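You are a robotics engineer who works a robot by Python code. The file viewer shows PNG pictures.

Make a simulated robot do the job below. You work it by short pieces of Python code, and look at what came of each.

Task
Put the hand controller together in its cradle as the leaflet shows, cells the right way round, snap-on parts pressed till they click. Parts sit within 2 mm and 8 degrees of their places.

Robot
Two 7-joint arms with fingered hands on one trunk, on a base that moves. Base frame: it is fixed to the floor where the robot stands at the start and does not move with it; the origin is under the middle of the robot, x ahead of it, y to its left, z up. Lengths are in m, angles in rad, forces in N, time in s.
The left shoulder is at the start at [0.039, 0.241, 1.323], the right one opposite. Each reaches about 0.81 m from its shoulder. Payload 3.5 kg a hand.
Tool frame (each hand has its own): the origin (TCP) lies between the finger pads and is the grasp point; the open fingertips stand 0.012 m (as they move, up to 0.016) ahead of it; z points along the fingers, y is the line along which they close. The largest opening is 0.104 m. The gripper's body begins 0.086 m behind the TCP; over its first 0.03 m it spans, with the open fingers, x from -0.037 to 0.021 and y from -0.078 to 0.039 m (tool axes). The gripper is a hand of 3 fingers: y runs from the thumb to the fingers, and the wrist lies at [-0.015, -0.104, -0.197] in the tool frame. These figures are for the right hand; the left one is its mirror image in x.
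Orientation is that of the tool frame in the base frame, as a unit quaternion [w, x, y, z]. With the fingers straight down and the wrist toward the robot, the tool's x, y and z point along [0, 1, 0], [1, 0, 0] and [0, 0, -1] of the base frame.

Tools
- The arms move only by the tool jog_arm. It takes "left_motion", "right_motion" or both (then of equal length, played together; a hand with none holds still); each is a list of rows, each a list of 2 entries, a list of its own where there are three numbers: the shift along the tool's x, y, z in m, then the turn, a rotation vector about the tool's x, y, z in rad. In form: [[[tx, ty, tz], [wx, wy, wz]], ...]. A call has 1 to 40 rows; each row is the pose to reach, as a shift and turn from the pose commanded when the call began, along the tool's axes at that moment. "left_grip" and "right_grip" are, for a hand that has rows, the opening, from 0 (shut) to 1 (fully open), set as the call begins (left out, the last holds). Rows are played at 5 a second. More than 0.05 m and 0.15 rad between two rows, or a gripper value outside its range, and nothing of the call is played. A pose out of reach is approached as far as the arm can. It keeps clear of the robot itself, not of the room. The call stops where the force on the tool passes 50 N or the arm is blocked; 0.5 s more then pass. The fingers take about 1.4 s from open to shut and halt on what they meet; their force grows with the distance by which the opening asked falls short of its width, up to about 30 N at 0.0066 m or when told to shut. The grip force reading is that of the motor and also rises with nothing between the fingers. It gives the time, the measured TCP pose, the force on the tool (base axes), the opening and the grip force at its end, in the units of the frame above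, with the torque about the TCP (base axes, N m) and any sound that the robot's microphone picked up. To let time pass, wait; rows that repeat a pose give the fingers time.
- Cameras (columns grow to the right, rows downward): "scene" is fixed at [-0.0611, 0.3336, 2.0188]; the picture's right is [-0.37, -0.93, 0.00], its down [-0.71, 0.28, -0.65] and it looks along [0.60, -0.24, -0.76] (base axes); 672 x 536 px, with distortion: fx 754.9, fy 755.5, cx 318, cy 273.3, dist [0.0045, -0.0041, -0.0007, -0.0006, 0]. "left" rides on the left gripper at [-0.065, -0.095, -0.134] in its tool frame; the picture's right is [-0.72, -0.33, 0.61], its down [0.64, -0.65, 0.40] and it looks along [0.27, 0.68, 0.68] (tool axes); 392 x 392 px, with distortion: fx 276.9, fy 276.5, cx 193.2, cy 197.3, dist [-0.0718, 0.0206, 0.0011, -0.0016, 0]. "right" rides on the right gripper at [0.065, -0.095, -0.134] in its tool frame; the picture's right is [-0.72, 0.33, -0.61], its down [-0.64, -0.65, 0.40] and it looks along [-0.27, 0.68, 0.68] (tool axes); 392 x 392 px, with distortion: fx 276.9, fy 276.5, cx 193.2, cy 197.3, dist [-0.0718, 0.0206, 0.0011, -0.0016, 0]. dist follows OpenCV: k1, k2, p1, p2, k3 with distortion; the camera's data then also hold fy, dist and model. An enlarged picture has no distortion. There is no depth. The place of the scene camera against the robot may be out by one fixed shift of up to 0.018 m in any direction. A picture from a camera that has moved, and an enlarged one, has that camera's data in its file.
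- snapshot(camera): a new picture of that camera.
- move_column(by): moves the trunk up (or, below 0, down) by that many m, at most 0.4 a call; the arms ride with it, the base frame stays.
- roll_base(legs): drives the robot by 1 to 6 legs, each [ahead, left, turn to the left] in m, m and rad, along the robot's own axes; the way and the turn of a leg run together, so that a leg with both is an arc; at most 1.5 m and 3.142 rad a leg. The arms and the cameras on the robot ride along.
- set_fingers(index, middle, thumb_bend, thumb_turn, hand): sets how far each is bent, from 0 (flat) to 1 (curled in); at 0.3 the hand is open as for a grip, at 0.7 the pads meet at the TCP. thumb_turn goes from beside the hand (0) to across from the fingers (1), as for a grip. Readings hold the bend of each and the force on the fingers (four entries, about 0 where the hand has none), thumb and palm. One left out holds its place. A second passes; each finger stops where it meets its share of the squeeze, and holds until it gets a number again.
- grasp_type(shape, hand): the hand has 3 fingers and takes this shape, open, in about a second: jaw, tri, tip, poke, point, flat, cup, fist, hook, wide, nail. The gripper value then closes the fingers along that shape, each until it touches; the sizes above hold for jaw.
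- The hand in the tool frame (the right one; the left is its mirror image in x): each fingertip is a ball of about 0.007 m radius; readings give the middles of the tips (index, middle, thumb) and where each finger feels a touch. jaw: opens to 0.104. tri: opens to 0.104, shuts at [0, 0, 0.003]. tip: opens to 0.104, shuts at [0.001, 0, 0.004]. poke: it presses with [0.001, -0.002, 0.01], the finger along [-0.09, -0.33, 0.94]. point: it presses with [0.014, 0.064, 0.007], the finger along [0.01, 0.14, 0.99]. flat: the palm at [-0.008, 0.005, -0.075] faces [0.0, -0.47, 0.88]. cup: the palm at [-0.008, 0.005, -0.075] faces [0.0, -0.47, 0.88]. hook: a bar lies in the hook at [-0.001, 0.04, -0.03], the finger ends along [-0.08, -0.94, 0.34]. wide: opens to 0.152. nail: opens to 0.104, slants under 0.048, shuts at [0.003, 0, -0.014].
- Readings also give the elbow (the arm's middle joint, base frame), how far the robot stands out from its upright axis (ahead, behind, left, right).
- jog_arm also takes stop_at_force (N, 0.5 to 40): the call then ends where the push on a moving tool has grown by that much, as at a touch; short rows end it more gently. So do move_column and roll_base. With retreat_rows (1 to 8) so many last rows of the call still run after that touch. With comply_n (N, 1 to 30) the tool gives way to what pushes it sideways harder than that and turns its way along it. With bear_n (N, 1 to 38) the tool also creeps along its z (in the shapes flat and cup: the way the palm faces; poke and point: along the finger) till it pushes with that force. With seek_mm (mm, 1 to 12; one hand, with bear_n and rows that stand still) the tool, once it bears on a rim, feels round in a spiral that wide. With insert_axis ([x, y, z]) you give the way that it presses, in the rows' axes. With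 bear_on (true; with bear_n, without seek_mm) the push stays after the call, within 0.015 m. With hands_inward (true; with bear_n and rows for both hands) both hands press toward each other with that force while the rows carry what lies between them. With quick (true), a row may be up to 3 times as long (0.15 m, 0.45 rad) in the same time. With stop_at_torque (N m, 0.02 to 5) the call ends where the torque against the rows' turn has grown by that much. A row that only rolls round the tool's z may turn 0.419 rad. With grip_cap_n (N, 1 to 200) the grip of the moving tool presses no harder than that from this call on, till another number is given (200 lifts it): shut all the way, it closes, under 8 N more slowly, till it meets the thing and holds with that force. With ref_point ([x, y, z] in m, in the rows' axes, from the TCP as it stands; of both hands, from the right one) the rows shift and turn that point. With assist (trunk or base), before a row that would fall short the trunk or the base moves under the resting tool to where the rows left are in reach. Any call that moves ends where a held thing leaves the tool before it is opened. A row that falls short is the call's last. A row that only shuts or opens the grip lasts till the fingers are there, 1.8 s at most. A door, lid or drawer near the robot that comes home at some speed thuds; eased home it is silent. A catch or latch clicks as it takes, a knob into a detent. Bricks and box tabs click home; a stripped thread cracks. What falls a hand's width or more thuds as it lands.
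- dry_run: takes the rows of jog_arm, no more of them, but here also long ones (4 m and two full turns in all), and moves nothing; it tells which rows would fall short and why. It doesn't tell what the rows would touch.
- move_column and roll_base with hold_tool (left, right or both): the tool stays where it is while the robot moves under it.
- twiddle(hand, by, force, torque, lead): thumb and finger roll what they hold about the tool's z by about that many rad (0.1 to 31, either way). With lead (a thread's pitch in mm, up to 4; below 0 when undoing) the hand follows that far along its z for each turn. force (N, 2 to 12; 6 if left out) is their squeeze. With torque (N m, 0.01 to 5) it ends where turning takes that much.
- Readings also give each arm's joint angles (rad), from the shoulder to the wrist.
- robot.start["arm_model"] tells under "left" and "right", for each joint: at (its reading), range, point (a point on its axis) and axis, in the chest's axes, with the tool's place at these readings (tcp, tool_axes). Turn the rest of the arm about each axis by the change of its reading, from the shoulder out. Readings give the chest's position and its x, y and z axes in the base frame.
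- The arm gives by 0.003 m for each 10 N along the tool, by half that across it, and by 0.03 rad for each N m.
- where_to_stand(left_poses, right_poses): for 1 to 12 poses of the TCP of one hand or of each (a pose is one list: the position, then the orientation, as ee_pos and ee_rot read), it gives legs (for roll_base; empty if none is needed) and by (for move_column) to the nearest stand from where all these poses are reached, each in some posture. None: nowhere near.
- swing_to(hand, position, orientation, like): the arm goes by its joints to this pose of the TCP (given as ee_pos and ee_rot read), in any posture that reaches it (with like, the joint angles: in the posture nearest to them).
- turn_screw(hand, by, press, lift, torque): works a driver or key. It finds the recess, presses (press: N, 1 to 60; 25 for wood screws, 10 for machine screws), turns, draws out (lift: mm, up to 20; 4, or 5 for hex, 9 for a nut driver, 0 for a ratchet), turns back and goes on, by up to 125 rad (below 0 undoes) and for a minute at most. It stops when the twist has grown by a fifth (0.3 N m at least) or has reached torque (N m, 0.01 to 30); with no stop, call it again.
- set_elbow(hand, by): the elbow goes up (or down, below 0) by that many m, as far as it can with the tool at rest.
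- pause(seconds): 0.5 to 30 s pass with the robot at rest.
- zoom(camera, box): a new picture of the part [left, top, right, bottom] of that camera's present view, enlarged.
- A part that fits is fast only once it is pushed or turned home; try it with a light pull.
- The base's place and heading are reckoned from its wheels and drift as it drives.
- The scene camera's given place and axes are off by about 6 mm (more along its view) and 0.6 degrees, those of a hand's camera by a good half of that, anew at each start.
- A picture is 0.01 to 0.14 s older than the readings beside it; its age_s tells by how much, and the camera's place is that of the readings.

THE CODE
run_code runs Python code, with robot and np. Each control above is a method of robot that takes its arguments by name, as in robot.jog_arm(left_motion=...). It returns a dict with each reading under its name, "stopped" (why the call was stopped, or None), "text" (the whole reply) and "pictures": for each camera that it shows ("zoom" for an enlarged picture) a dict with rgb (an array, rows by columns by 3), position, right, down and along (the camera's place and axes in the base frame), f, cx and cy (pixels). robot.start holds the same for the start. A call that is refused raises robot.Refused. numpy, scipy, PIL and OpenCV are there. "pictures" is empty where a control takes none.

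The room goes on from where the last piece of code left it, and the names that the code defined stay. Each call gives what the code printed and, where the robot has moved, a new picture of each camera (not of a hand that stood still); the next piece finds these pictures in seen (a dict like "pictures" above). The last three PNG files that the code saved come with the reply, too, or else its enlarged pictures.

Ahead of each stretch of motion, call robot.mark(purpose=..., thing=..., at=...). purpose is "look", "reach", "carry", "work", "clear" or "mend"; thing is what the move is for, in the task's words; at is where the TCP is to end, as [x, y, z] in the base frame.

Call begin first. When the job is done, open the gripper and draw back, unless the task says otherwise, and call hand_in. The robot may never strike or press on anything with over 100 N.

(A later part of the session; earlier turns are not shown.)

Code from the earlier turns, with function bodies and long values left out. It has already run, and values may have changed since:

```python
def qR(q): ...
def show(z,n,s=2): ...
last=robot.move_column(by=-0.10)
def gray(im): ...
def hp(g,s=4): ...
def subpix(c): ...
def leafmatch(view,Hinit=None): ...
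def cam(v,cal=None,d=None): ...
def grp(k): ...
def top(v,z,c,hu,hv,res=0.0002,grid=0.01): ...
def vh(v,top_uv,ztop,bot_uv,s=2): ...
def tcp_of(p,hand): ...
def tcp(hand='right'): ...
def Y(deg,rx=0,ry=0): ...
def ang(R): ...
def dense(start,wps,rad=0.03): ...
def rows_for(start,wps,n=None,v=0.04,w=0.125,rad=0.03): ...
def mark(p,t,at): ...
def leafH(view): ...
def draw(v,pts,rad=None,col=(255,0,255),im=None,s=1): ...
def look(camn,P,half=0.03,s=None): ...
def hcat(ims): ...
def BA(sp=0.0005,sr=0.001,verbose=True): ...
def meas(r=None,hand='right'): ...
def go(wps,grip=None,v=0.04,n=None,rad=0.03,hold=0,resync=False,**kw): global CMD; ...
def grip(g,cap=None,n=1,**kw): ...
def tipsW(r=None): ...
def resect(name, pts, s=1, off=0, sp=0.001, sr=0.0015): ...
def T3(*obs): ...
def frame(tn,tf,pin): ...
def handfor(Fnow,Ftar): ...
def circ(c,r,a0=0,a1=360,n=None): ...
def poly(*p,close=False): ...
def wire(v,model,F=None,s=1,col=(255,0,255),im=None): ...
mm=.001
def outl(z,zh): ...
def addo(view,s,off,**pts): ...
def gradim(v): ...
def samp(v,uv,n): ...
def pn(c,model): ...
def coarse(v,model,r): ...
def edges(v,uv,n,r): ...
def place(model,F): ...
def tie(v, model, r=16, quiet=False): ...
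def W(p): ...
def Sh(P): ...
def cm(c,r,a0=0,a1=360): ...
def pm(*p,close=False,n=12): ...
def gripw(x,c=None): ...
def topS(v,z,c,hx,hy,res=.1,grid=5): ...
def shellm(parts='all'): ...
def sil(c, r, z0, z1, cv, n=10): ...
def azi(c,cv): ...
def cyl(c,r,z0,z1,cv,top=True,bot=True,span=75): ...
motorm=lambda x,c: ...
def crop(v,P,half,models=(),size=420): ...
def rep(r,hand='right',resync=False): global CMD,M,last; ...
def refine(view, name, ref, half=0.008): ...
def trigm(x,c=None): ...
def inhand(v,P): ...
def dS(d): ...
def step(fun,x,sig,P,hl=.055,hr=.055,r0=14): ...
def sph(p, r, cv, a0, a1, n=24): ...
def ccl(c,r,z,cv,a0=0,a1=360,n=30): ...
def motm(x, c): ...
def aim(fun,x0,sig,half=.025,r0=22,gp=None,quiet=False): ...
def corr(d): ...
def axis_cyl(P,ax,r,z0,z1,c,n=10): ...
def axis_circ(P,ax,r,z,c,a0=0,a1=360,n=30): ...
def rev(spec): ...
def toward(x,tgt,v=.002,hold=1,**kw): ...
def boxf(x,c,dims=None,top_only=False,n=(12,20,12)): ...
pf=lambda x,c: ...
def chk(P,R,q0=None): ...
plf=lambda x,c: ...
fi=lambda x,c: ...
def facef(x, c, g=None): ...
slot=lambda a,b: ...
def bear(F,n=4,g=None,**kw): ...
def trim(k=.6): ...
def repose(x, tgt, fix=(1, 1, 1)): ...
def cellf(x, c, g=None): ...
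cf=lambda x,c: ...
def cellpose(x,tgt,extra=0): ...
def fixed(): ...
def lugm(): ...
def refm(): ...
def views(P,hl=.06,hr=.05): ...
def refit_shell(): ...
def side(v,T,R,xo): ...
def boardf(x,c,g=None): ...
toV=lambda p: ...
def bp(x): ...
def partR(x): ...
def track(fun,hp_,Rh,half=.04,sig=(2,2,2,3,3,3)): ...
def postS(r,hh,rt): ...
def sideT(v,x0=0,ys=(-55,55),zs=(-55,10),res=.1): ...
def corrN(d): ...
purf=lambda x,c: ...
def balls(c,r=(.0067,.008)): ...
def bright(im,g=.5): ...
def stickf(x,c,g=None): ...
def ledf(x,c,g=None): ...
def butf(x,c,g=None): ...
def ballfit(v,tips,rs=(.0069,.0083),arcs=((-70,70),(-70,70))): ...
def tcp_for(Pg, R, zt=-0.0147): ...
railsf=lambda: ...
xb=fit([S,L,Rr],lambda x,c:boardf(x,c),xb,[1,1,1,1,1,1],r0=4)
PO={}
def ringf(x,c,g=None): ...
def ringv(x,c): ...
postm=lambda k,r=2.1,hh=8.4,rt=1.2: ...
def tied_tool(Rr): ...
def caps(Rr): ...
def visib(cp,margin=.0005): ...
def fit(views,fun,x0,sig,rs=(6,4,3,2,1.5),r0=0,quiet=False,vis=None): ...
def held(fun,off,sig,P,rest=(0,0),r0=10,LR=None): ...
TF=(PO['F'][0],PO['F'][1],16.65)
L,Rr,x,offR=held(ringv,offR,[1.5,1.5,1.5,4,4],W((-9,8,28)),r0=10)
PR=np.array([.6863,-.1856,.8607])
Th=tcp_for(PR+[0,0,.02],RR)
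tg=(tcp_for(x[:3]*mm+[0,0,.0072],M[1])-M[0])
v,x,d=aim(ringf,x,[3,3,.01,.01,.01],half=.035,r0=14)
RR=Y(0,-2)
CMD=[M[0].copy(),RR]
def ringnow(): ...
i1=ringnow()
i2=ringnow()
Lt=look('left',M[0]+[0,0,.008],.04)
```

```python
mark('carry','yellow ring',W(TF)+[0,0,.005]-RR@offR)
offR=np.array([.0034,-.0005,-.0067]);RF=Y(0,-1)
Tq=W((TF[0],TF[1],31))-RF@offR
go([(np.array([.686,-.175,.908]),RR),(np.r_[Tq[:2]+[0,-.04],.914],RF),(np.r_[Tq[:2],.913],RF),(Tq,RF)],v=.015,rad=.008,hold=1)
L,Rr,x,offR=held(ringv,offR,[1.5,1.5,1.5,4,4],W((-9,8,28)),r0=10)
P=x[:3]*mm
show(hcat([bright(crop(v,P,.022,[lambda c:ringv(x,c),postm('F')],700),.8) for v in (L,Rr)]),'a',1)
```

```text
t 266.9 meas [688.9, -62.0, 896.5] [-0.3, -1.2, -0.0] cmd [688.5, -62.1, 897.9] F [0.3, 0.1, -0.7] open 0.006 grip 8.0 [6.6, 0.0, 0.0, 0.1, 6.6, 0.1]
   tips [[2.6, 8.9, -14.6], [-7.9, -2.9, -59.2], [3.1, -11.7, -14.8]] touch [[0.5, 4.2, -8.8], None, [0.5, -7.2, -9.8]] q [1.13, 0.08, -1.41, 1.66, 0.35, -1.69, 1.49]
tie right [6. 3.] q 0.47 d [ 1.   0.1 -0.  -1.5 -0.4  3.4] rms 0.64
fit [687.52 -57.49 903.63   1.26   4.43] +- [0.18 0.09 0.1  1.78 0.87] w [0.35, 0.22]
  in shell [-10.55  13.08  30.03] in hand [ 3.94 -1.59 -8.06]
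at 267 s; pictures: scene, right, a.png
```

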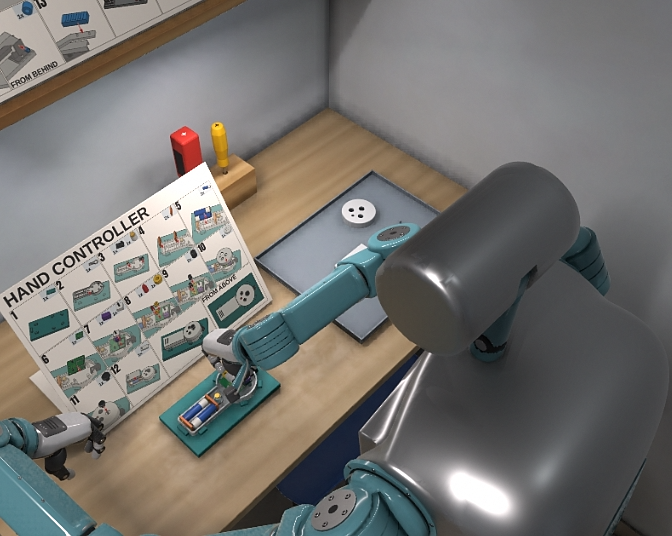

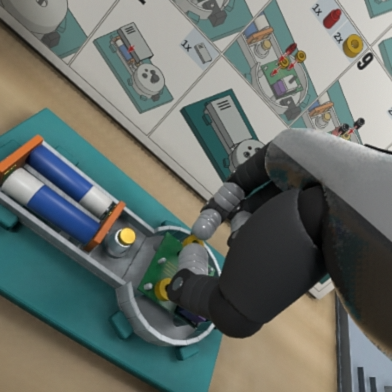

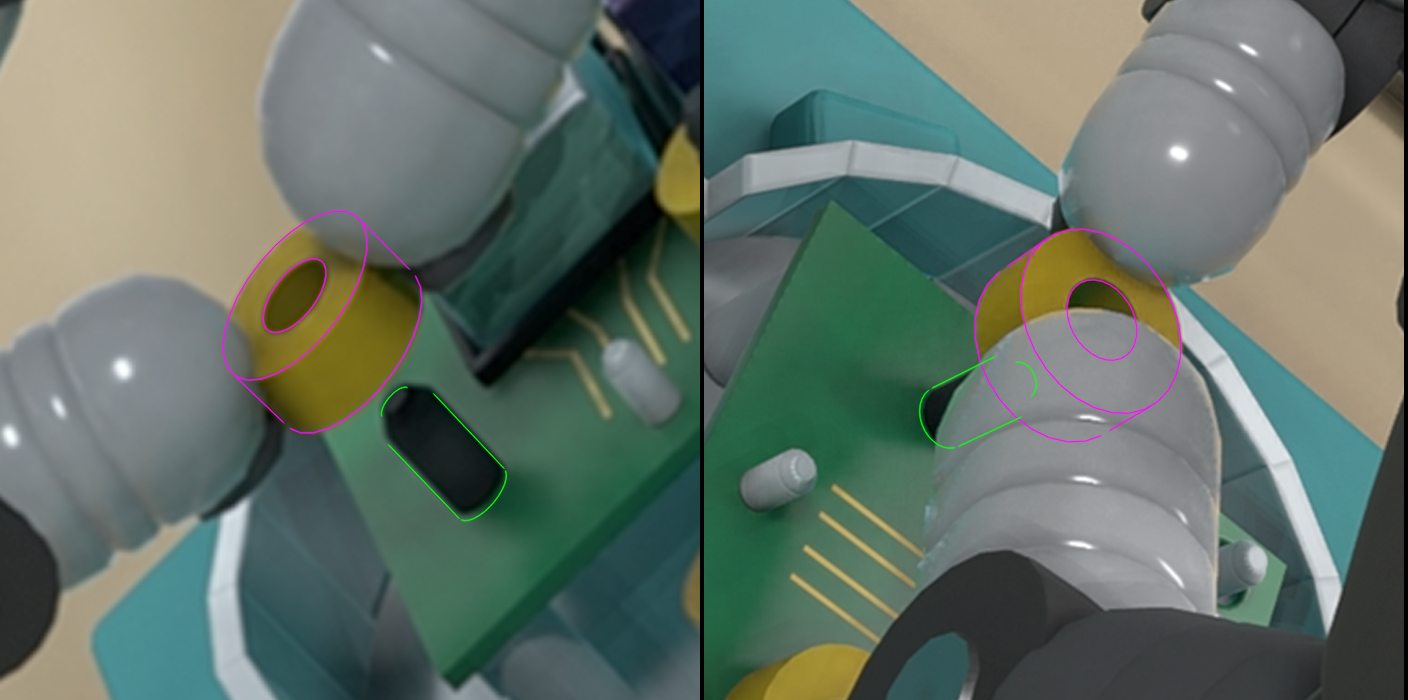

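```python
vi=visib(caps(Rr))
pf_=fit([L,Rr],postS(2.1,8.4,1.2),PO['F'],[.4,.4,.1],rs=(3,2,1.5),vis=vi)
pl_=fit([L,Rr],postS(1.3,5.5,.7),PO['L'],[.4,.4,.1],rs=(3,2,1.5),vis=vi)
PO['F']=pf_;TF=(pf_[0],pf_[1],16.65)
x=toward(x,(TF[0],TF[1]+.4,25.9),v=.003)
L,Rr,x,offR=held(ringv,offR,[1.5,1.5,1.5,4,4],W((-9,8,25)),rest=x[3:],r0=6)
P=x[:3]*mm
show(hcat([bright(crop(v,P,.018,[lambda c:ringv(x,c),postm('F')],700),.8) for v in (L,Rr)]),'a',1)
```

```text
fit [-9.09 13.33  8.49] +- [0.11 0.07 0.08] w [0.74, 0.06]
fit [-19.18   0.64   5.51] +- [0.05 0.05 0.07] w [0.5, 0.63]
t 268.0 meas [689.5, -63.4, 892.1] [-0.3, -1.1, 0.0] cmd [689.2, -63.5, 893.8] F [-0.2, -0.4, 0.4] open 0.006 grip 8.3 [6.5, 0.1, 0.0, 0.1, 6.5, 0.0]
   tips [[2.6, 8.9, -14.6], [-7.9, -2.9, -59.2], [3.1, -11.7, -14.8]] touch [[0.8, 4.0, -9.3], None, [1.0, -6.7, -10.1]] q [1.12, 0.09, -1.41, 1.66, 0.34, -1.68, 1.49]
tie right [7. 2.] q 0.48 d [ 0.9 -0.1  0.4 -1.1 -0.6  3.2] rms 0.65
fit [687.81 -58.82 899.44   1.58   4.71] +- [0.18 0.09 0.1  1.85 0.91] w [0.34, 0.22]
  in shell [-9.21 13.36 25.84] in hand [ 3.97 -1.68 -8.13]
at 268 s; pictures: scene, right, a.png
```

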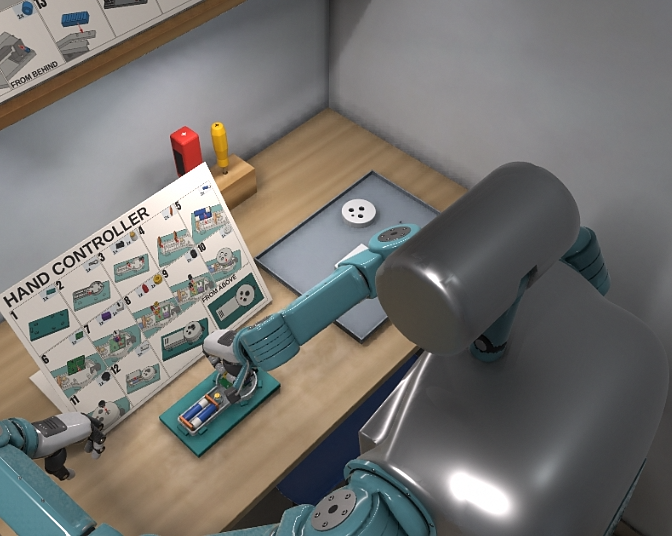

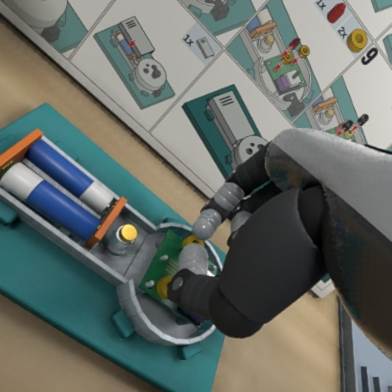

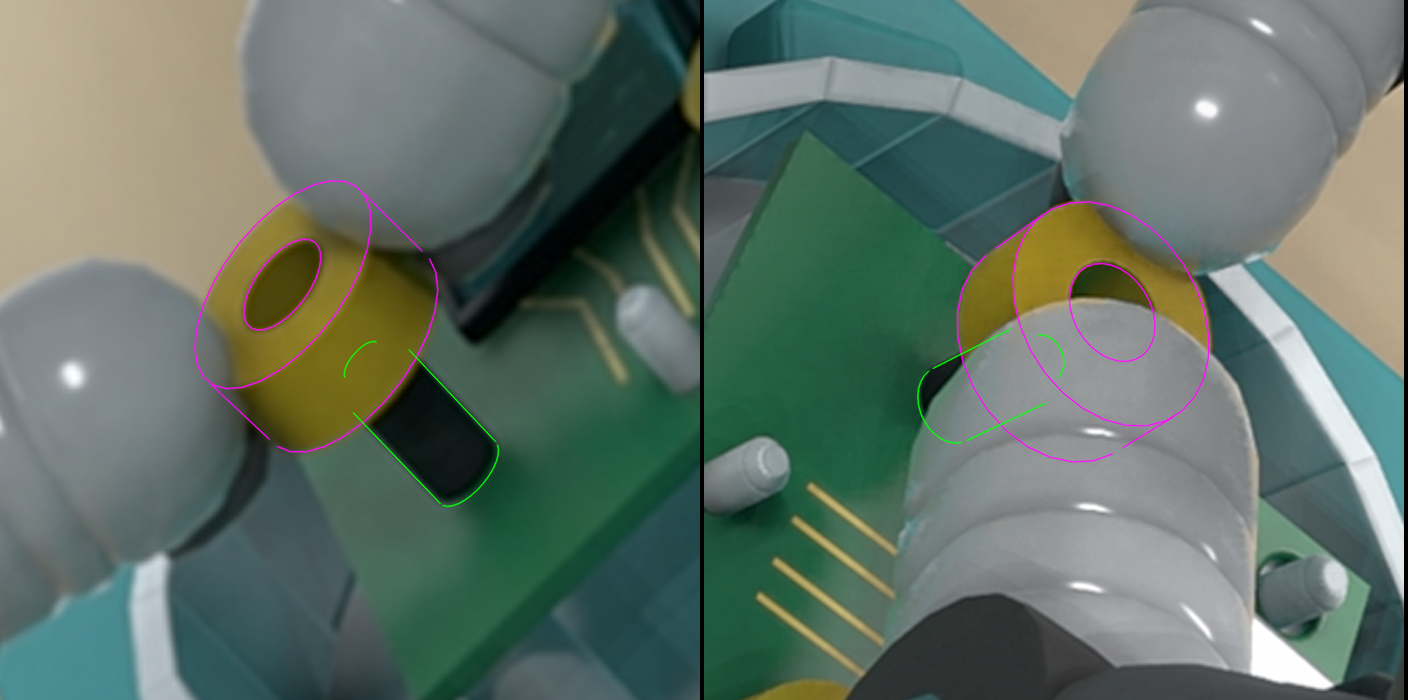

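```python
go([(CMD[0]+[.0002,0,-.0035],CMD[1])],v=.0013,hold=0)
L,Rr,x,offR=held(ringv,offR,[1.5,1.5,1.5,4,4],W((-9,8,25)),rest=x[3:],r0=6)
P=x[:3]*mm
show(hcat([bright(crop(v,P,.018,[lambda c:ringv(x,c),postm('F')],600),.8) for v in (L,Rr)]),'a',1)
```

```text
t 269.1 meas [689.7, -63.0, 888.9] [-0.3, -1.1, 0.0] cmd [689.4, -63.5, 890.3] F [-0.0, 0.4, -1.4] open 0.006 grip 8.1 [6.5, 0.1, 0.0, 0.1, 6.6, 0.1]
   tips [[2.6, 8.9, -14.6], [-7.9, -2.9, -59.2], [3.1, -11.7, -14.8]] touch [[0.3, 3.6, -9.1], None, [0.2, -7.1, -10.0]] q [1.11, 0.09, -1.41, 1.65, 0.34, -1.67, 1.5]
tie right [7. 0.] q 0.47 d [ 0.4 -0.4 -0.3 -2.   0.1  3. ] rms 0.65
fit [687.71 -58.57 896.16   1.76   4.66] +- [0.19 0.09 0.1  1.91 0.89] w [0.33, 0.23]
  in shell [-9.46 13.26 22.56] in hand [ 4.03 -1.76 -8.21]
at 269 s; pictures: scene, right, a.png
```

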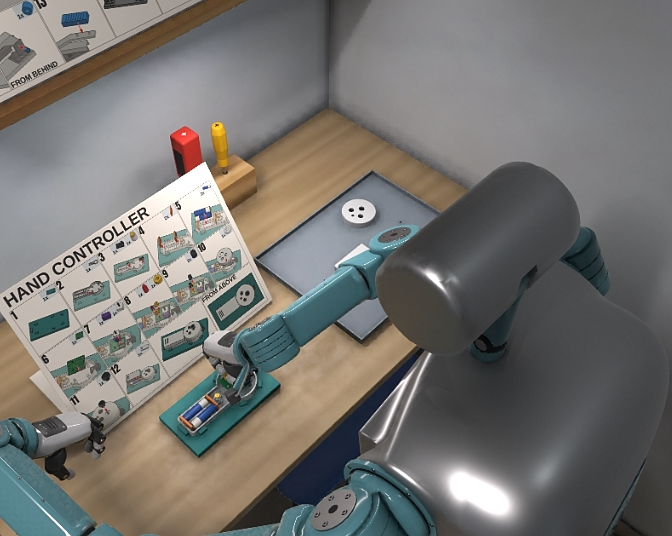

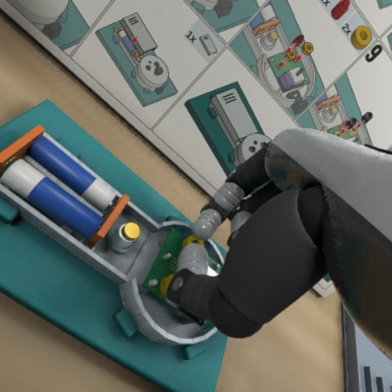

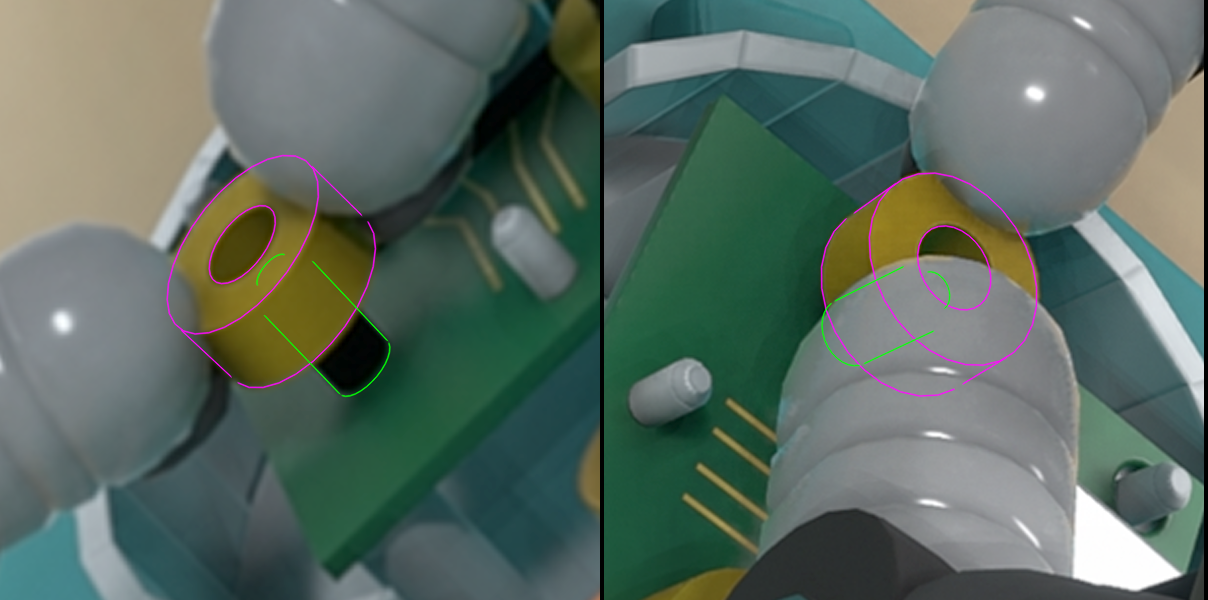

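```python
mark('clear','yellow ring',CMD[0]+[0,-.015,.036])
go([(CMD[0]+[0,0,.0003],CMD[1])],grip=.14,n=1,hold=1)
go([(CMD[0]+[0,0,.022],CMD[1]),(CMD[0]+[-.005,-.02,.036],Y(0))],v=.014,rad=.006)
L,Rr,x=step(ringv,np.r_[W(TF)*1000,0,0],[2,2,2,4,4],W((-9,4,20)),r0=8);XRF=x
S=look('scene',W((-10,0,17)),.06,6);S['d']=np.zeros(6);tie(S,refm(),6)
xb=fit([S,L,Rr],lambda x,c:boardf(x,c),xb,[1,1,1,1,1,1],r0=4);print(Sh(xb[:3]*mm));EXTRA=[np.array(l) for l in boardf(xb,None)][:4]
PO['L']=fit([S,L,Rr],postS(1.3,5.5,.7),PO['L'],[1,1,.3],r0=4)
P=W((-9,4,20))
show(hcat([bright(crop(v,P,.026,[lambda c:ringv(x,c),postm('L',1.3,5.5,.7)],620),.8) for v in (L,Rr,S)]),'a',1)
```

```text
t 270.3 meas [689.8, -63.1, 888.9] [-0.3, -1.2, 0.0] cmd [689.4, -63.5, 890.6] F [-0.4, -1.4, -1.0] open 0.0149 grip 0.1 [0.0, 0.0, 0.0, 0.0, 0.0, 0.0]
   tips [[2.7, 15.2, -12.6], [-8.1, -3.9, -48.0], [2.9, -15.6, -15.7]] touch [] q [1.11, 0.09, -1.41, 1.65, 0.34, -1.67, 1.5]
t 272.0 meas [684.8, -83.9, 926.1] [-0.2, -0.1, -0.2] cmd [684.4, -83.5, 926.6] F [-0.1, 0.2, -0.3] open 0.0149 grip 0.0 [0.0, 0.0, 0.1, 0.0, 0.0, 0.0]
   tips [[2.7, 15.2, -12.6], [-8.1, -3.9, -48.0], [2.9, -15.6, -15.7]] touch [] q [1.15, 0.15, -1.34, 1.78, 0.4, -1.77, 1.46]
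tie right [7. 4.] q 0.58 d [ 1.  -0.2 -0.8 -1.4 -0.3  1.7] rms 0.60
fit [687.9  -58.96 890.4   -0.43   0.26] +- [0.07 0.06 0.07 0.7  0.69] w [0.74, 0.81]
  in shell [-9.08 13.44 16.8 ]
tie scene [1. 0.] q 0.84 d [ 0.3 -0.  -0.5 -0.3  0.   0.6] rms 0.62
fit [674.9  -65.91 890.27   0.28   0.09  -0.07] +- [0.03 0.03 0.05 0.06 0.12 0.11] w [0.39, 0.54, 0.46]
[-2.2273  0.3939 16.6679]
fit [-19.22   0.59   5.55] +- [0.05 0.05 0.1 ] w [0.59, 0.59, 0.52]
at 272 s; pictures: scene, right, a.png
```

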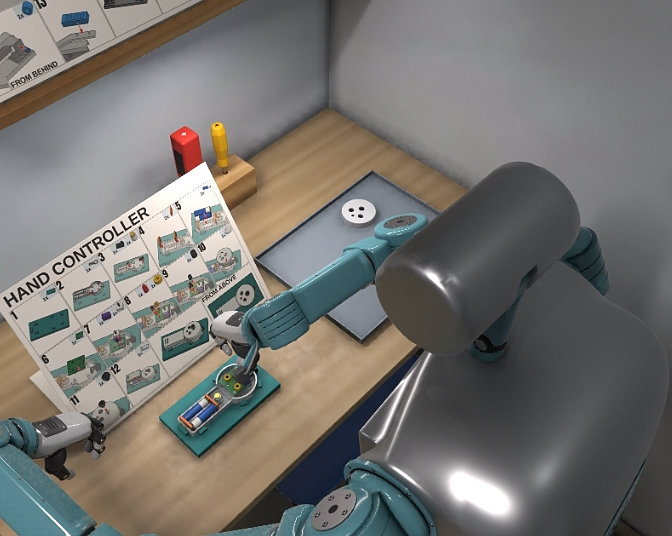

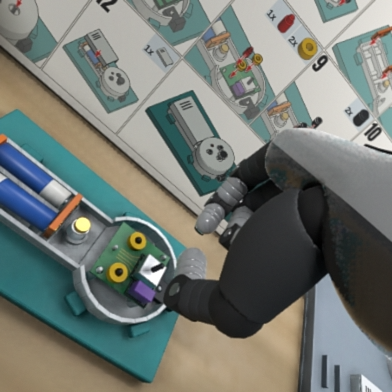

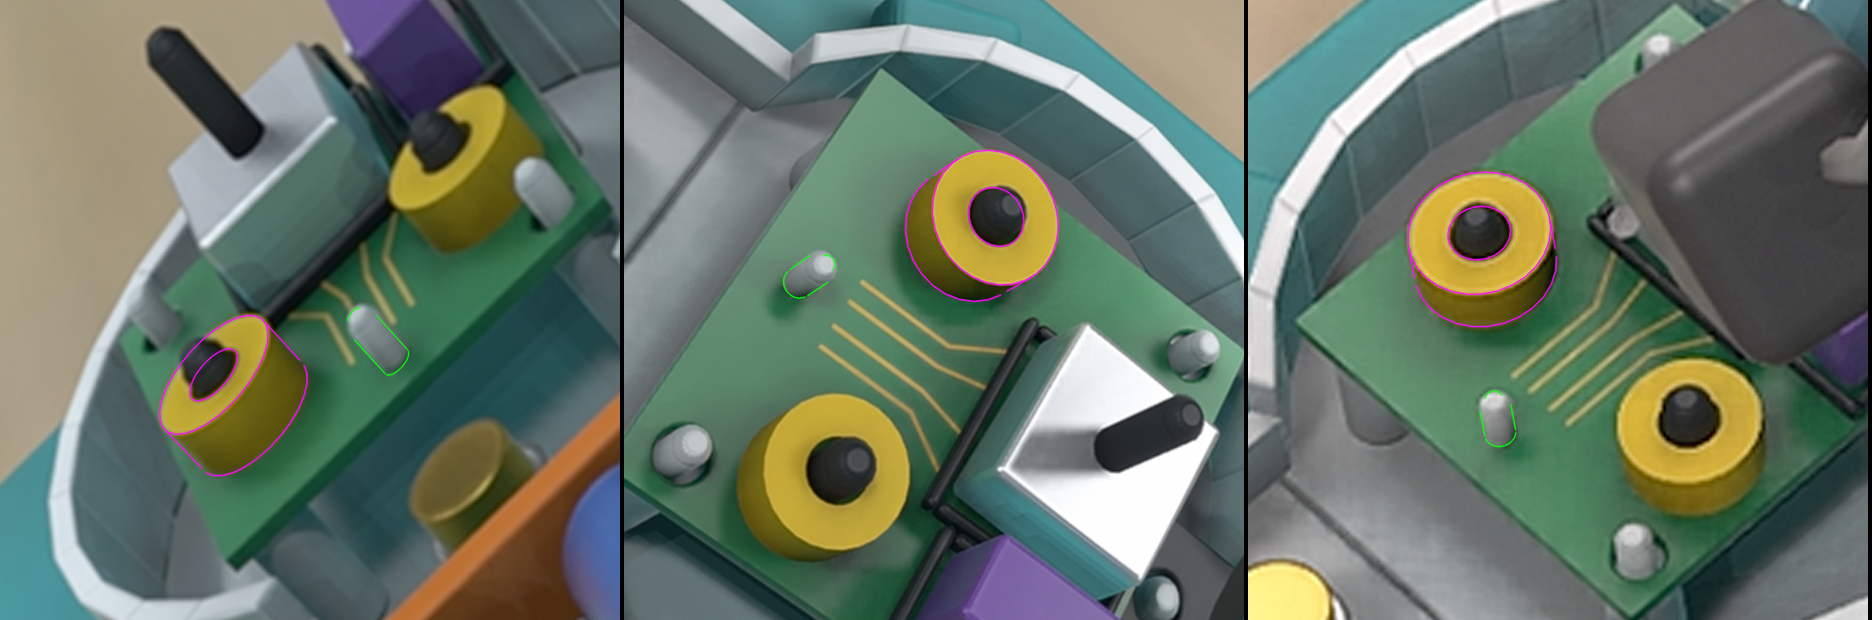

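```python
print([j['range'] for j in robot.start['arm_model']['right']['joints']] if 'joints' in robot.start['arm_model']['right'] else robot.start['arm_model']['right'].keys())
PL=np.array([.6140,-.5310,.8650])
for yw in (-75,-65,65,75):
    R_=Y(yw,-3);T_=tcp_for(PL+[0,0,.01],R_);print(yw,chk(T_,R_))
    T_=tcp_for(np.array([.615,-.409,.875]),R_);print('  b1',chk(T_,R_))
Rl=Y(-68,-3);Th=tcp_for(PL+[0,0,.028],Rl)
rows=rows_for(CMD,[(np.array([.625,-.49,.925]),Y(-62,-3)),(Th+[0,0,.014],Rl),(Th,Rl),(Th-[0,0,.018],Rl)],v=.045,rad=.02)
print(len(rows),robot.dry_run(right_motion=rows)['text'][:400])
```

```text
dict_keys(['at', 'range', 'point', 'axis', 'slides', 'tcp', 'tool_axes'])
-75 (np.float64(0.0), array([ 0.89,  1.23, -1.33,  2.18,  0.59, -1.82,  2.39]), array([ 0.419, -0.646,  1.139]))
  b1 (np.float64(0.0), array([ 1.28,  0.84, -1.76,  2.15,  0.83, -1.99,  2.78]), array([ 0.521, -0.567,  1.132]))
-65 (np.float64(0.0), array([ 0.84,  1.29, -1.32,  2.23,  0.49, -1.72,  2.26]), array([ 0.405, -0.655,  1.147]))
  b1 (np.float64(0.0), array([ 1.18,  0.89, -1.67,  2.22,  0.65, -1.99,  2.58]), array([ 0.503, -0.58 ,  1.119]))
65 (np.float64(0.0), array([ 0.89,  1.57, -1.37,  1.73,  2.33, -0.68, -1.46]), array([ 0.352, -0.679,  1.207]))
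  b1 (np.float64(0.0), array([ 0.76,  1.42, -1.19,  2.02,  1.7 , -0.55, -0.74]), array([ 0.379, -0.669,  1.173]))
75 (np.float64(0.0), array([ 0.43,  1.5 , -0.82,  1.65,  2.27, -0.88, -1.55]), array([ 0.359, -0.676,  1.189]))
  b1 (np.float64(0.0), array([ 0.83,  1.38, -1.21,  1.94,  1.87, -0.68, -1.02]), array([ 0.39 , -0.665,  1.167]))
14 every row is in reach
right fingertips at the last pose, as now bent (base frame): [[0.789, -0.238, 0.873], [0.766, -0.232, 0.907], [0.767, -0.218, 0.873]]
at 272 s; pictures: scene
```

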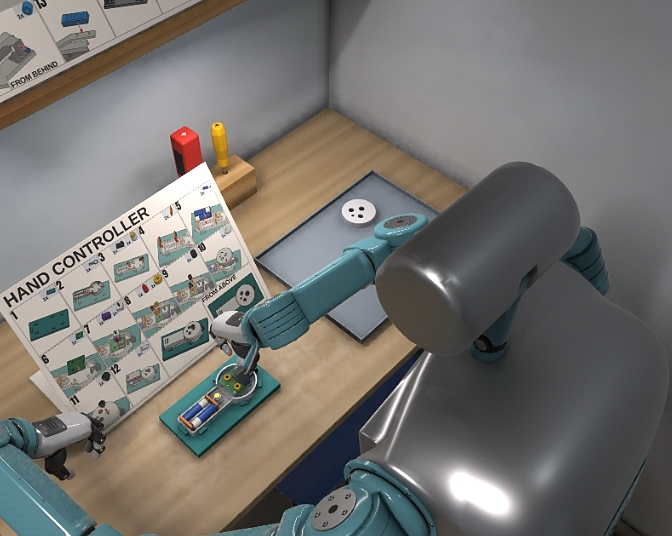

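```python
mark('reach','red LED',tcp_for(PL+[0,0,.0102],Rl))
Th=tcp_for(PL+[0,0,.027],Rl)
trim(.6)
go([(np.array([.622,-.50,.925]),Y(-64,-3)),(Th+[0,0,.016],Rl),(Th,Rl)],grip=.16,v=.045,rad=.02,hold=1)
v,x,d=aim(ledf,[*(PL*1000),0,0],[3,3,.01,.01,.01],half=.035);print(d*1000)
x=fit([v],ledf,x,[3,3,.01,.01,.01],r0=6,vis=visib(caps(v)))
tg=(tcp_for(x[:3]*mm+[0,0,.0102],M[1])-M[0]);print('to go',tg*1000)
show(crop(v,x[:3]*mm+[0,0,.008],.03,[lambda c:ledf(x,c)],700),'a',1)
```

```text
t 275.2 meas [609.4, -531.6, 875.9] [-68.1, -3.3, -0.1] cmd [611.5, -532.2, 877.3] F [0.4, 0.1, -0.6] open 0.0169 grip 0.0 [0.0, 0.0, 0.0, 0.0, 0.0, 0.1]
   tips [[2.8, 16.2, -12.7], [-8.1, -3.9, -48.0], [3.5, -15.9, -14.7]] touch [] q [1.08, 1.3, -1.53, 2.25, 0.58, -1.76, 2.34]
fit [ 614.62 -532.18  865.      0.     -0.  ] +- [0.03 0.06 0.01 0.01 0.01] w [0.42]
[  5.1794  -0.6136 -10.9446]
fit [ 614.65 -532.17  865.      0.     -0.  ] +- [0.04 0.06 0.01 0.01 0.01] w [0.31]
to go [  2.6743  -1.8759 -15.4488]
at 275 s; pictures: scene, right, a.png
```

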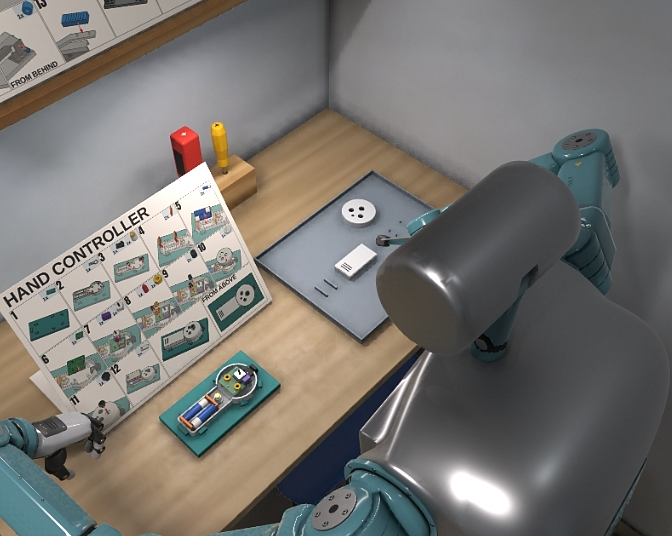

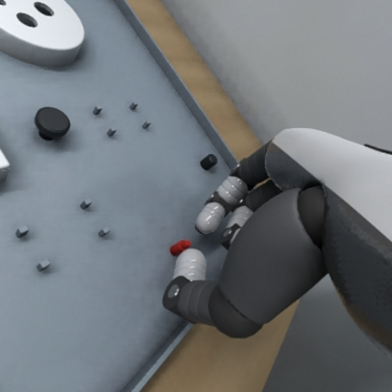

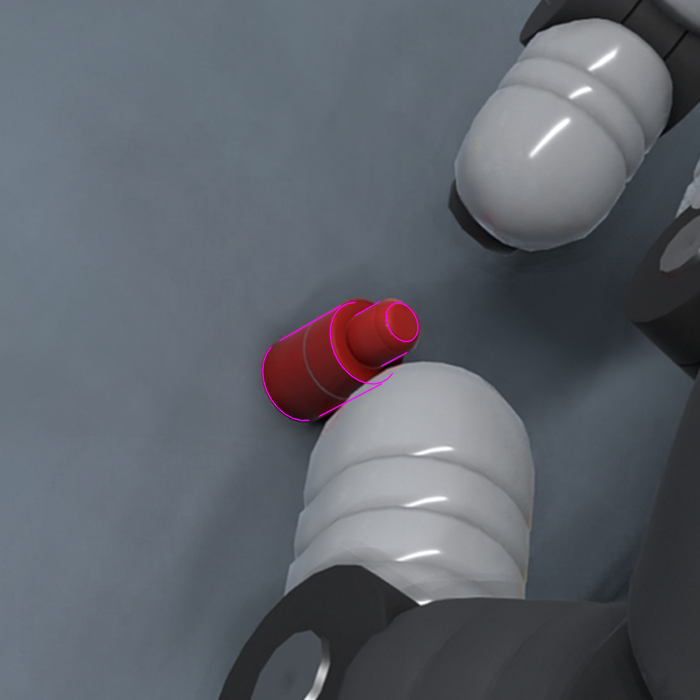

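```python
GN=np.array([.0032,.0001])
tg=(tcp_for(x[:3]*mm+[0,0,.0098],M[1])-M[0]);trim(.7)
go([(CMD[0]+[tg[0],tg[1],-.006],Rl),(CMD[0]+tg,Rl)],v=.006,rad=.003,hold=0)
v,x,d=aim(ledf,x,[3,3,.01,.01,.01],half=.035,r0=14)
x=fit([v],ledf,x,[3,3,.01,.01,.01],r0=4,vis=visib(caps(v)))
tg=(tcp_for(x[:3]*mm+[0,0,.0098],M[1])-M[0]);print('to go',tg*1000,M[1].T@tg*1000)
show(crop(v,x[:3]*mm+[0,0,.008],.022,[lambda c:ledf(x,c)],700),'a',1)
```

```text
t 276.6 meas [612.3, -534.8, 859.4] [-68.0, -3.2, -0.1] cmd [612.5, -534.2, 860.5] F [0.1, -0.8, 0.1] open 0.0169 grip 0.0 [0.0, 0.0, 0.0, 0.0, 0.0, 0.0]
   tips [[2.8, 16.2, -12.7], [-8.1, -3.9, -48.0], [3.5, -15.9, -14.7]] touch [] q [1.05, 1.28, -1.55, 2.21, 0.55, -1.72, 2.35]
fit [ 614.19 -532.7   865.     -0.     -0.  ] +- [0.03 0.06 0.01 0.01 0.01] w [0.44]
fit [ 614.18 -532.72  865.     -0.     -0.  ] +- [0.03 0.06 0.01 0.01 0.01] w [0.44]
to go [-0.8215  0.2294  0.7004] [-0.677  -0.48   -0.7275]
at 277 s; pictures: scene, right, a.png
```

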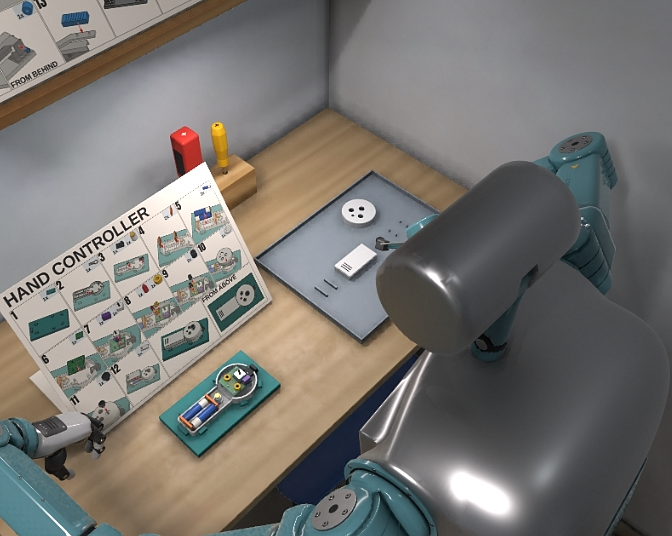

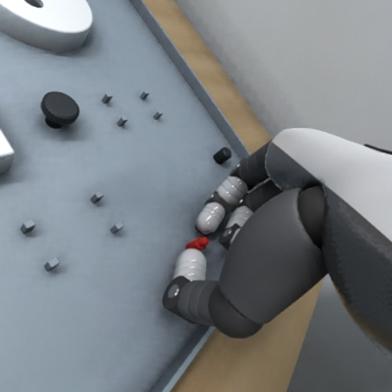

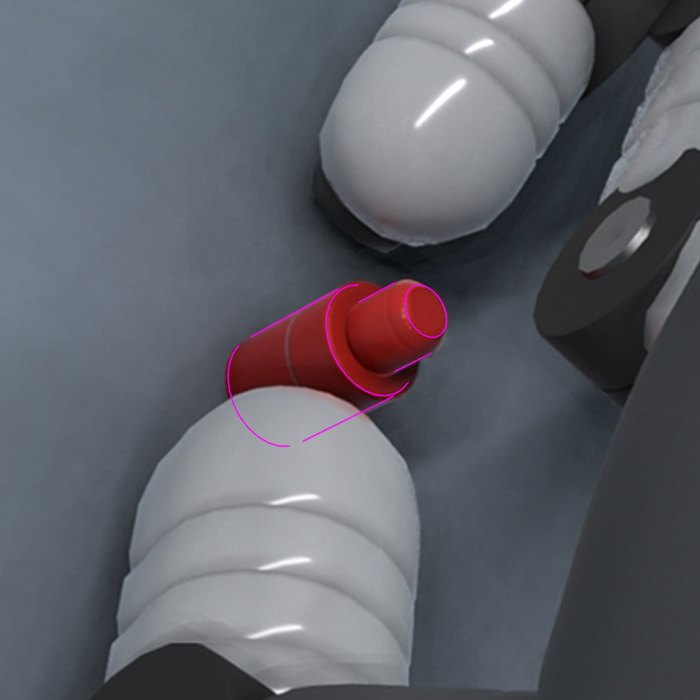

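```python
go([(CMD[0]+Rl@[-.0005,-.0002,-.0005],Rl)],grip=0,n=2,hold=3,grip_cap_n=7)
TL=(PO['L'][0],PO['L'][1],16.65);RLp=Y(0,-3)
mark('carry','red LED',tcp_for(W(TL)+[0,0,.012],RLp))
def nowf(fun,off,half=.018):
    v=look('right',M[0]+[0,0,.008],.035,6);T,R=tcp_of(v,'right');v['d']=np.r_[M[0]-T,0,0,0]
    x=fit([v],fun,np.r_[(M[0]+M[1]@off)*1000,0,0],[2,2,.05,5,5],r0=8,vis=visib(caps(v)));print(M[1].T@(x[:3]*mm-M[0])*1000)
    return crop(v,M[0]+M[1]@[.003,-.0005,-.012],half,[lambda c:fun(x,c)],500)
offL=np.array([.003,.0,-.005])
i1=nowf(ledf,offL)
if last['right_opening']>.001:
    go([(CMD[0]+[0,0,.02],Rl)],v=.006,rad=.002)
i2=nowf(ledf,offL)
show(hcat([i1,i2]),'a',1.2)
```

```text
t 278.9 meas [612.5, -534.2, 860.6] [-68.0, -3.2, -0.1] cmd [612.0, -534.2, 861.0] F [0.0, 0.1, 0.5] open 0.0018 grip 2.9 [3.1, 0.1, 0.0, 0.0, 2.9, 0.0]
   tips [[4.5, 6.7, -12.6], [-8.3, -3.8, -56.1], [1.6, -11.1, -15.1]] touch [[2.4, 2.0, -13.0], None, [2.1, -5.0, -14.2]] q [1.05, 1.28, -1.54, 2.21, 0.55, -1.72, 2.34]
fit [ 615.23 -532.2   865.62   -1.91    0.43] +- [0.46 0.64 0.05 2.08 2.5 ] w [0.13]
[ 3.2446 -0.5369 -5.0301]
t 280.4 meas [612.1, -535.1, 880.5] [-68.0, -3.3, -0.0] cmd [612.0, -534.2, 881.0] F [-0.7, 0.2, 0.4] open 0.0024 grip 5.9 [4.8, 0.0, 0.0, 0.0, 4.8, 0.0]
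   tips [[4.2, 6.3, -12.9], [-7.5, -3.2, -58.1], [1.6, -11.1, -15.1]] touch [[1.7, 0.4, -12.5], None, [0.7, -6.3, -12.0]] q [1.08, 1.31, -1.51, 2.25, 0.59, -1.75, 2.32]
fit [ 614.38 -533.07  885.5    -0.72    0.55] +- [0.79 0.83 0.05 3.4  3.32] w [0.1]
[ 2.9098 -0.7445 -5.0421]
at 280 s; pictures: scene, right, a.png
```

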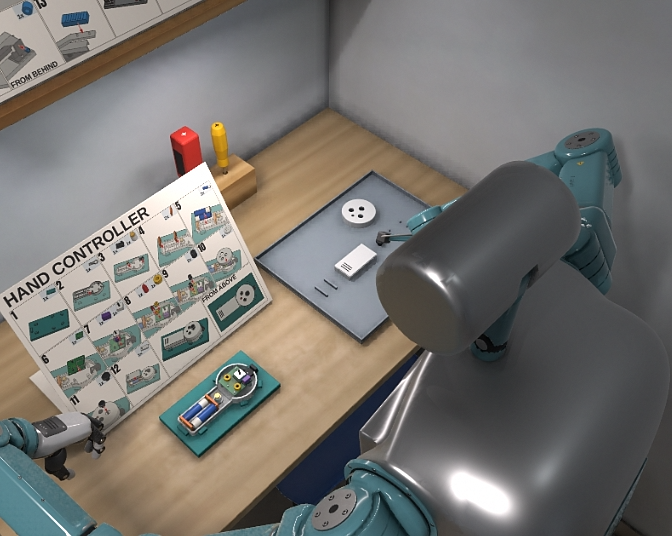

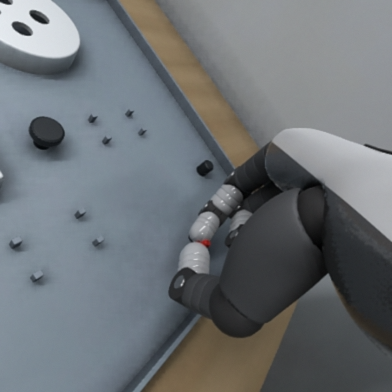

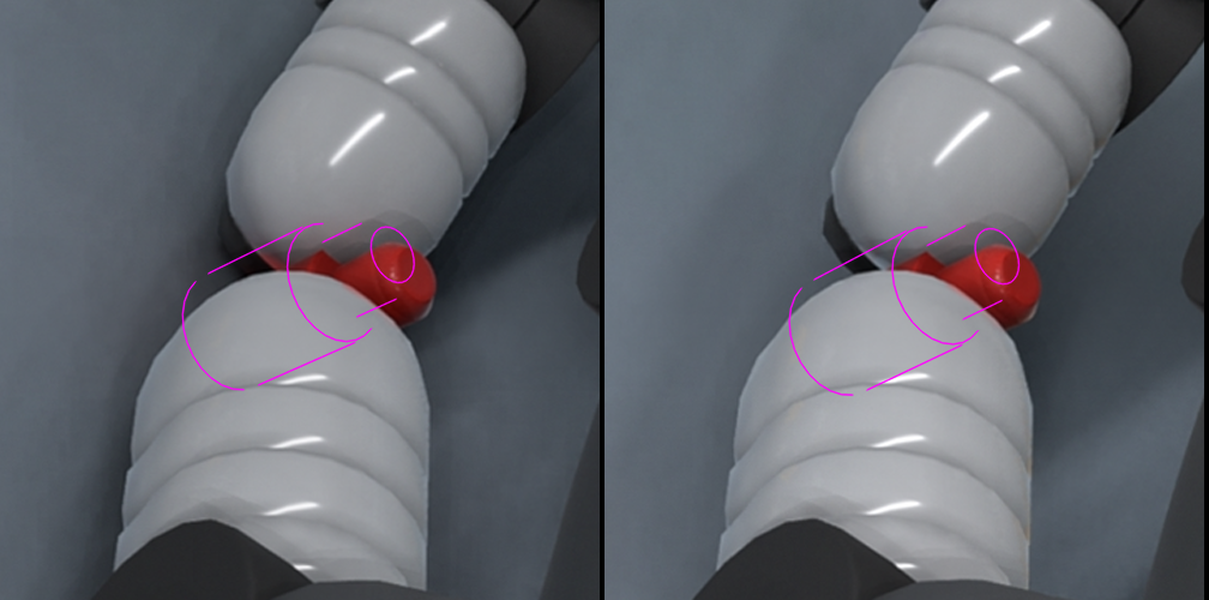

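```python
offL=np.array([.002,-.0018,-.005])
Tq=W((TL[0],TL[1],30))-RLp@offL
go([(np.array([.618,-.50,.92]),Y(-64,-3)),(np.r_[Tq[:2]+[0,-.035],.92],RLp),(np.r_[Tq[:2],.916],RLp),(Tq,RLp)],v=.03,rad=.012,hold=1)
L,Rr,x,offL2=held(ledf,offL,[1.5,1.5,1.5,5,5],W((-19,0,30)),r0=10)
P=x[:3]*mm+[0,0,.004]
show(hcat([bright(crop(v,P,.022,[lambda c:ledf(x,c),postm('L',1.3,5.5,.7)],700),.8) for v in (L,Rr)]),'a',1)
```

```text
t 284.8 meas [679.5, -49.4, 896.9] [-0.1, -3.0, -0.3] cmd [677.0, -50.9, 898.7] F [-0.5, -0.3, 1.1] open 0.0015 grip 7.2 [5.8, 0.0, 0.0, 0.0, 5.6, 0.1]
   tips [[4.2, 7.4, -13.2], [-9.7, -2.3, -57.9], [3.0, -11.1, -15.7]] touch [[0.6, 1.9, -11.0], None, [0.7, -5.1, -11.4]] q [1.42, 0.04, -1.75, 1.65, 0.61, -1.57, 1.81]
tie right [4. 2.] q 0.44 d [ 0.9 -0.1  0.1 -2.7  0.1  2.4] rms 0.59
fit [677.08 -46.56 901.54   2.86  -3.3 ] +- [0.23 0.49 0.11 1.07 1.96] w [0.25, 0.15]
  in shell [-21.56   2.73  27.94] in hand [ 2.46 -2.72 -5.83]
at 285 s; pictures: scene, right, a.png
```

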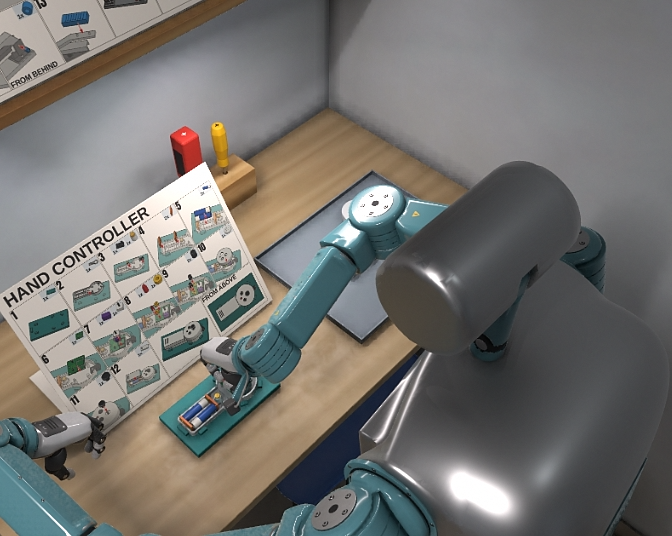

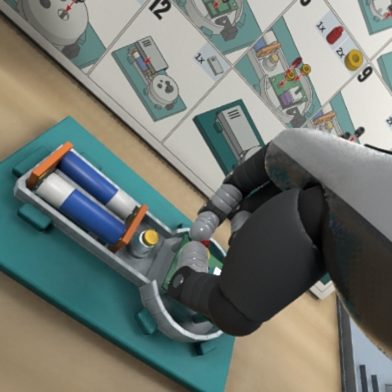

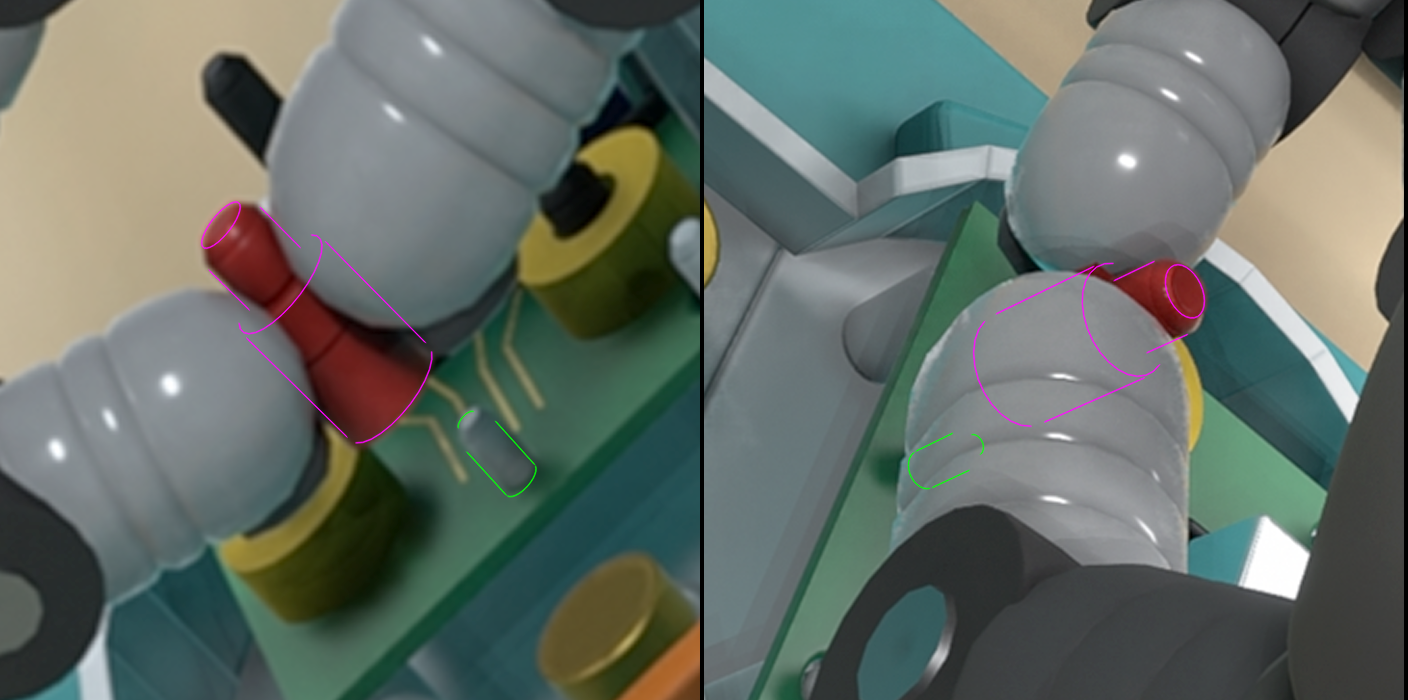

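```python
offL=offL2
x=toward(x,(TL[0],TL[1]+.3,23.3),v=.003)
L,Rr,x,offL=held(ledf,offL,[1.5,1.5,1.5,3,3],W((-19,0,28)),rest=x[3:],r0=6)
S=look('scene',W((-25,0,20)),.05,6);S['d']=np.zeros(6);tie(S,refm(),6)
P=x[:3]*mm+[0,0,.004]
show(hcat([bright(crop(v,P,.016,[lambda c:ledf(x,c),postm('L',1.3,5.5,.7)],620),.8) for v in (L,Rr,S)]),'a',1)
```

```text
t 285.8 meas [677.5, -52.4, 892.8] [-0.0, -3.0, -0.3] cmd [675.2, -53.3, 894.1] F [0.1, -0.4, 0.4] open 0.0015 grip 6.8 [5.7, 0.0, 0.0, 0.0, 5.6, 0.0]
   tips [[4.2, 7.4, -13.2], [-9.7, -2.3, -57.9], [3.0, -11.1, -15.7]] touch [[1.0, 2.3, -11.2], None, [0.7, -5.1, -12.1]] q [1.41, 0.04, -1.76, 1.67, 0.6, -1.57, 1.82]
tie right [ 1. -2.] q 0.44 d [-0.  -0.6 -0.3 -1.   0.7  1.1] rms 0.58
fit [674.3  -48.91 897.88   3.94  -7.98] +- [0.24 0.39 0.12 1.07 1.56] w [0.23, 0.24]
  in shell [-19.23  -0.07  24.28] in hand [ 3.52 -2.96 -6.01]
tie scene [1. 1.] q 0.68 d [ 0.5 -0.2 -0.8 -0.2  0.   0.4] rms 0.62
at 286 s; pictures: scene, right, a.png
```

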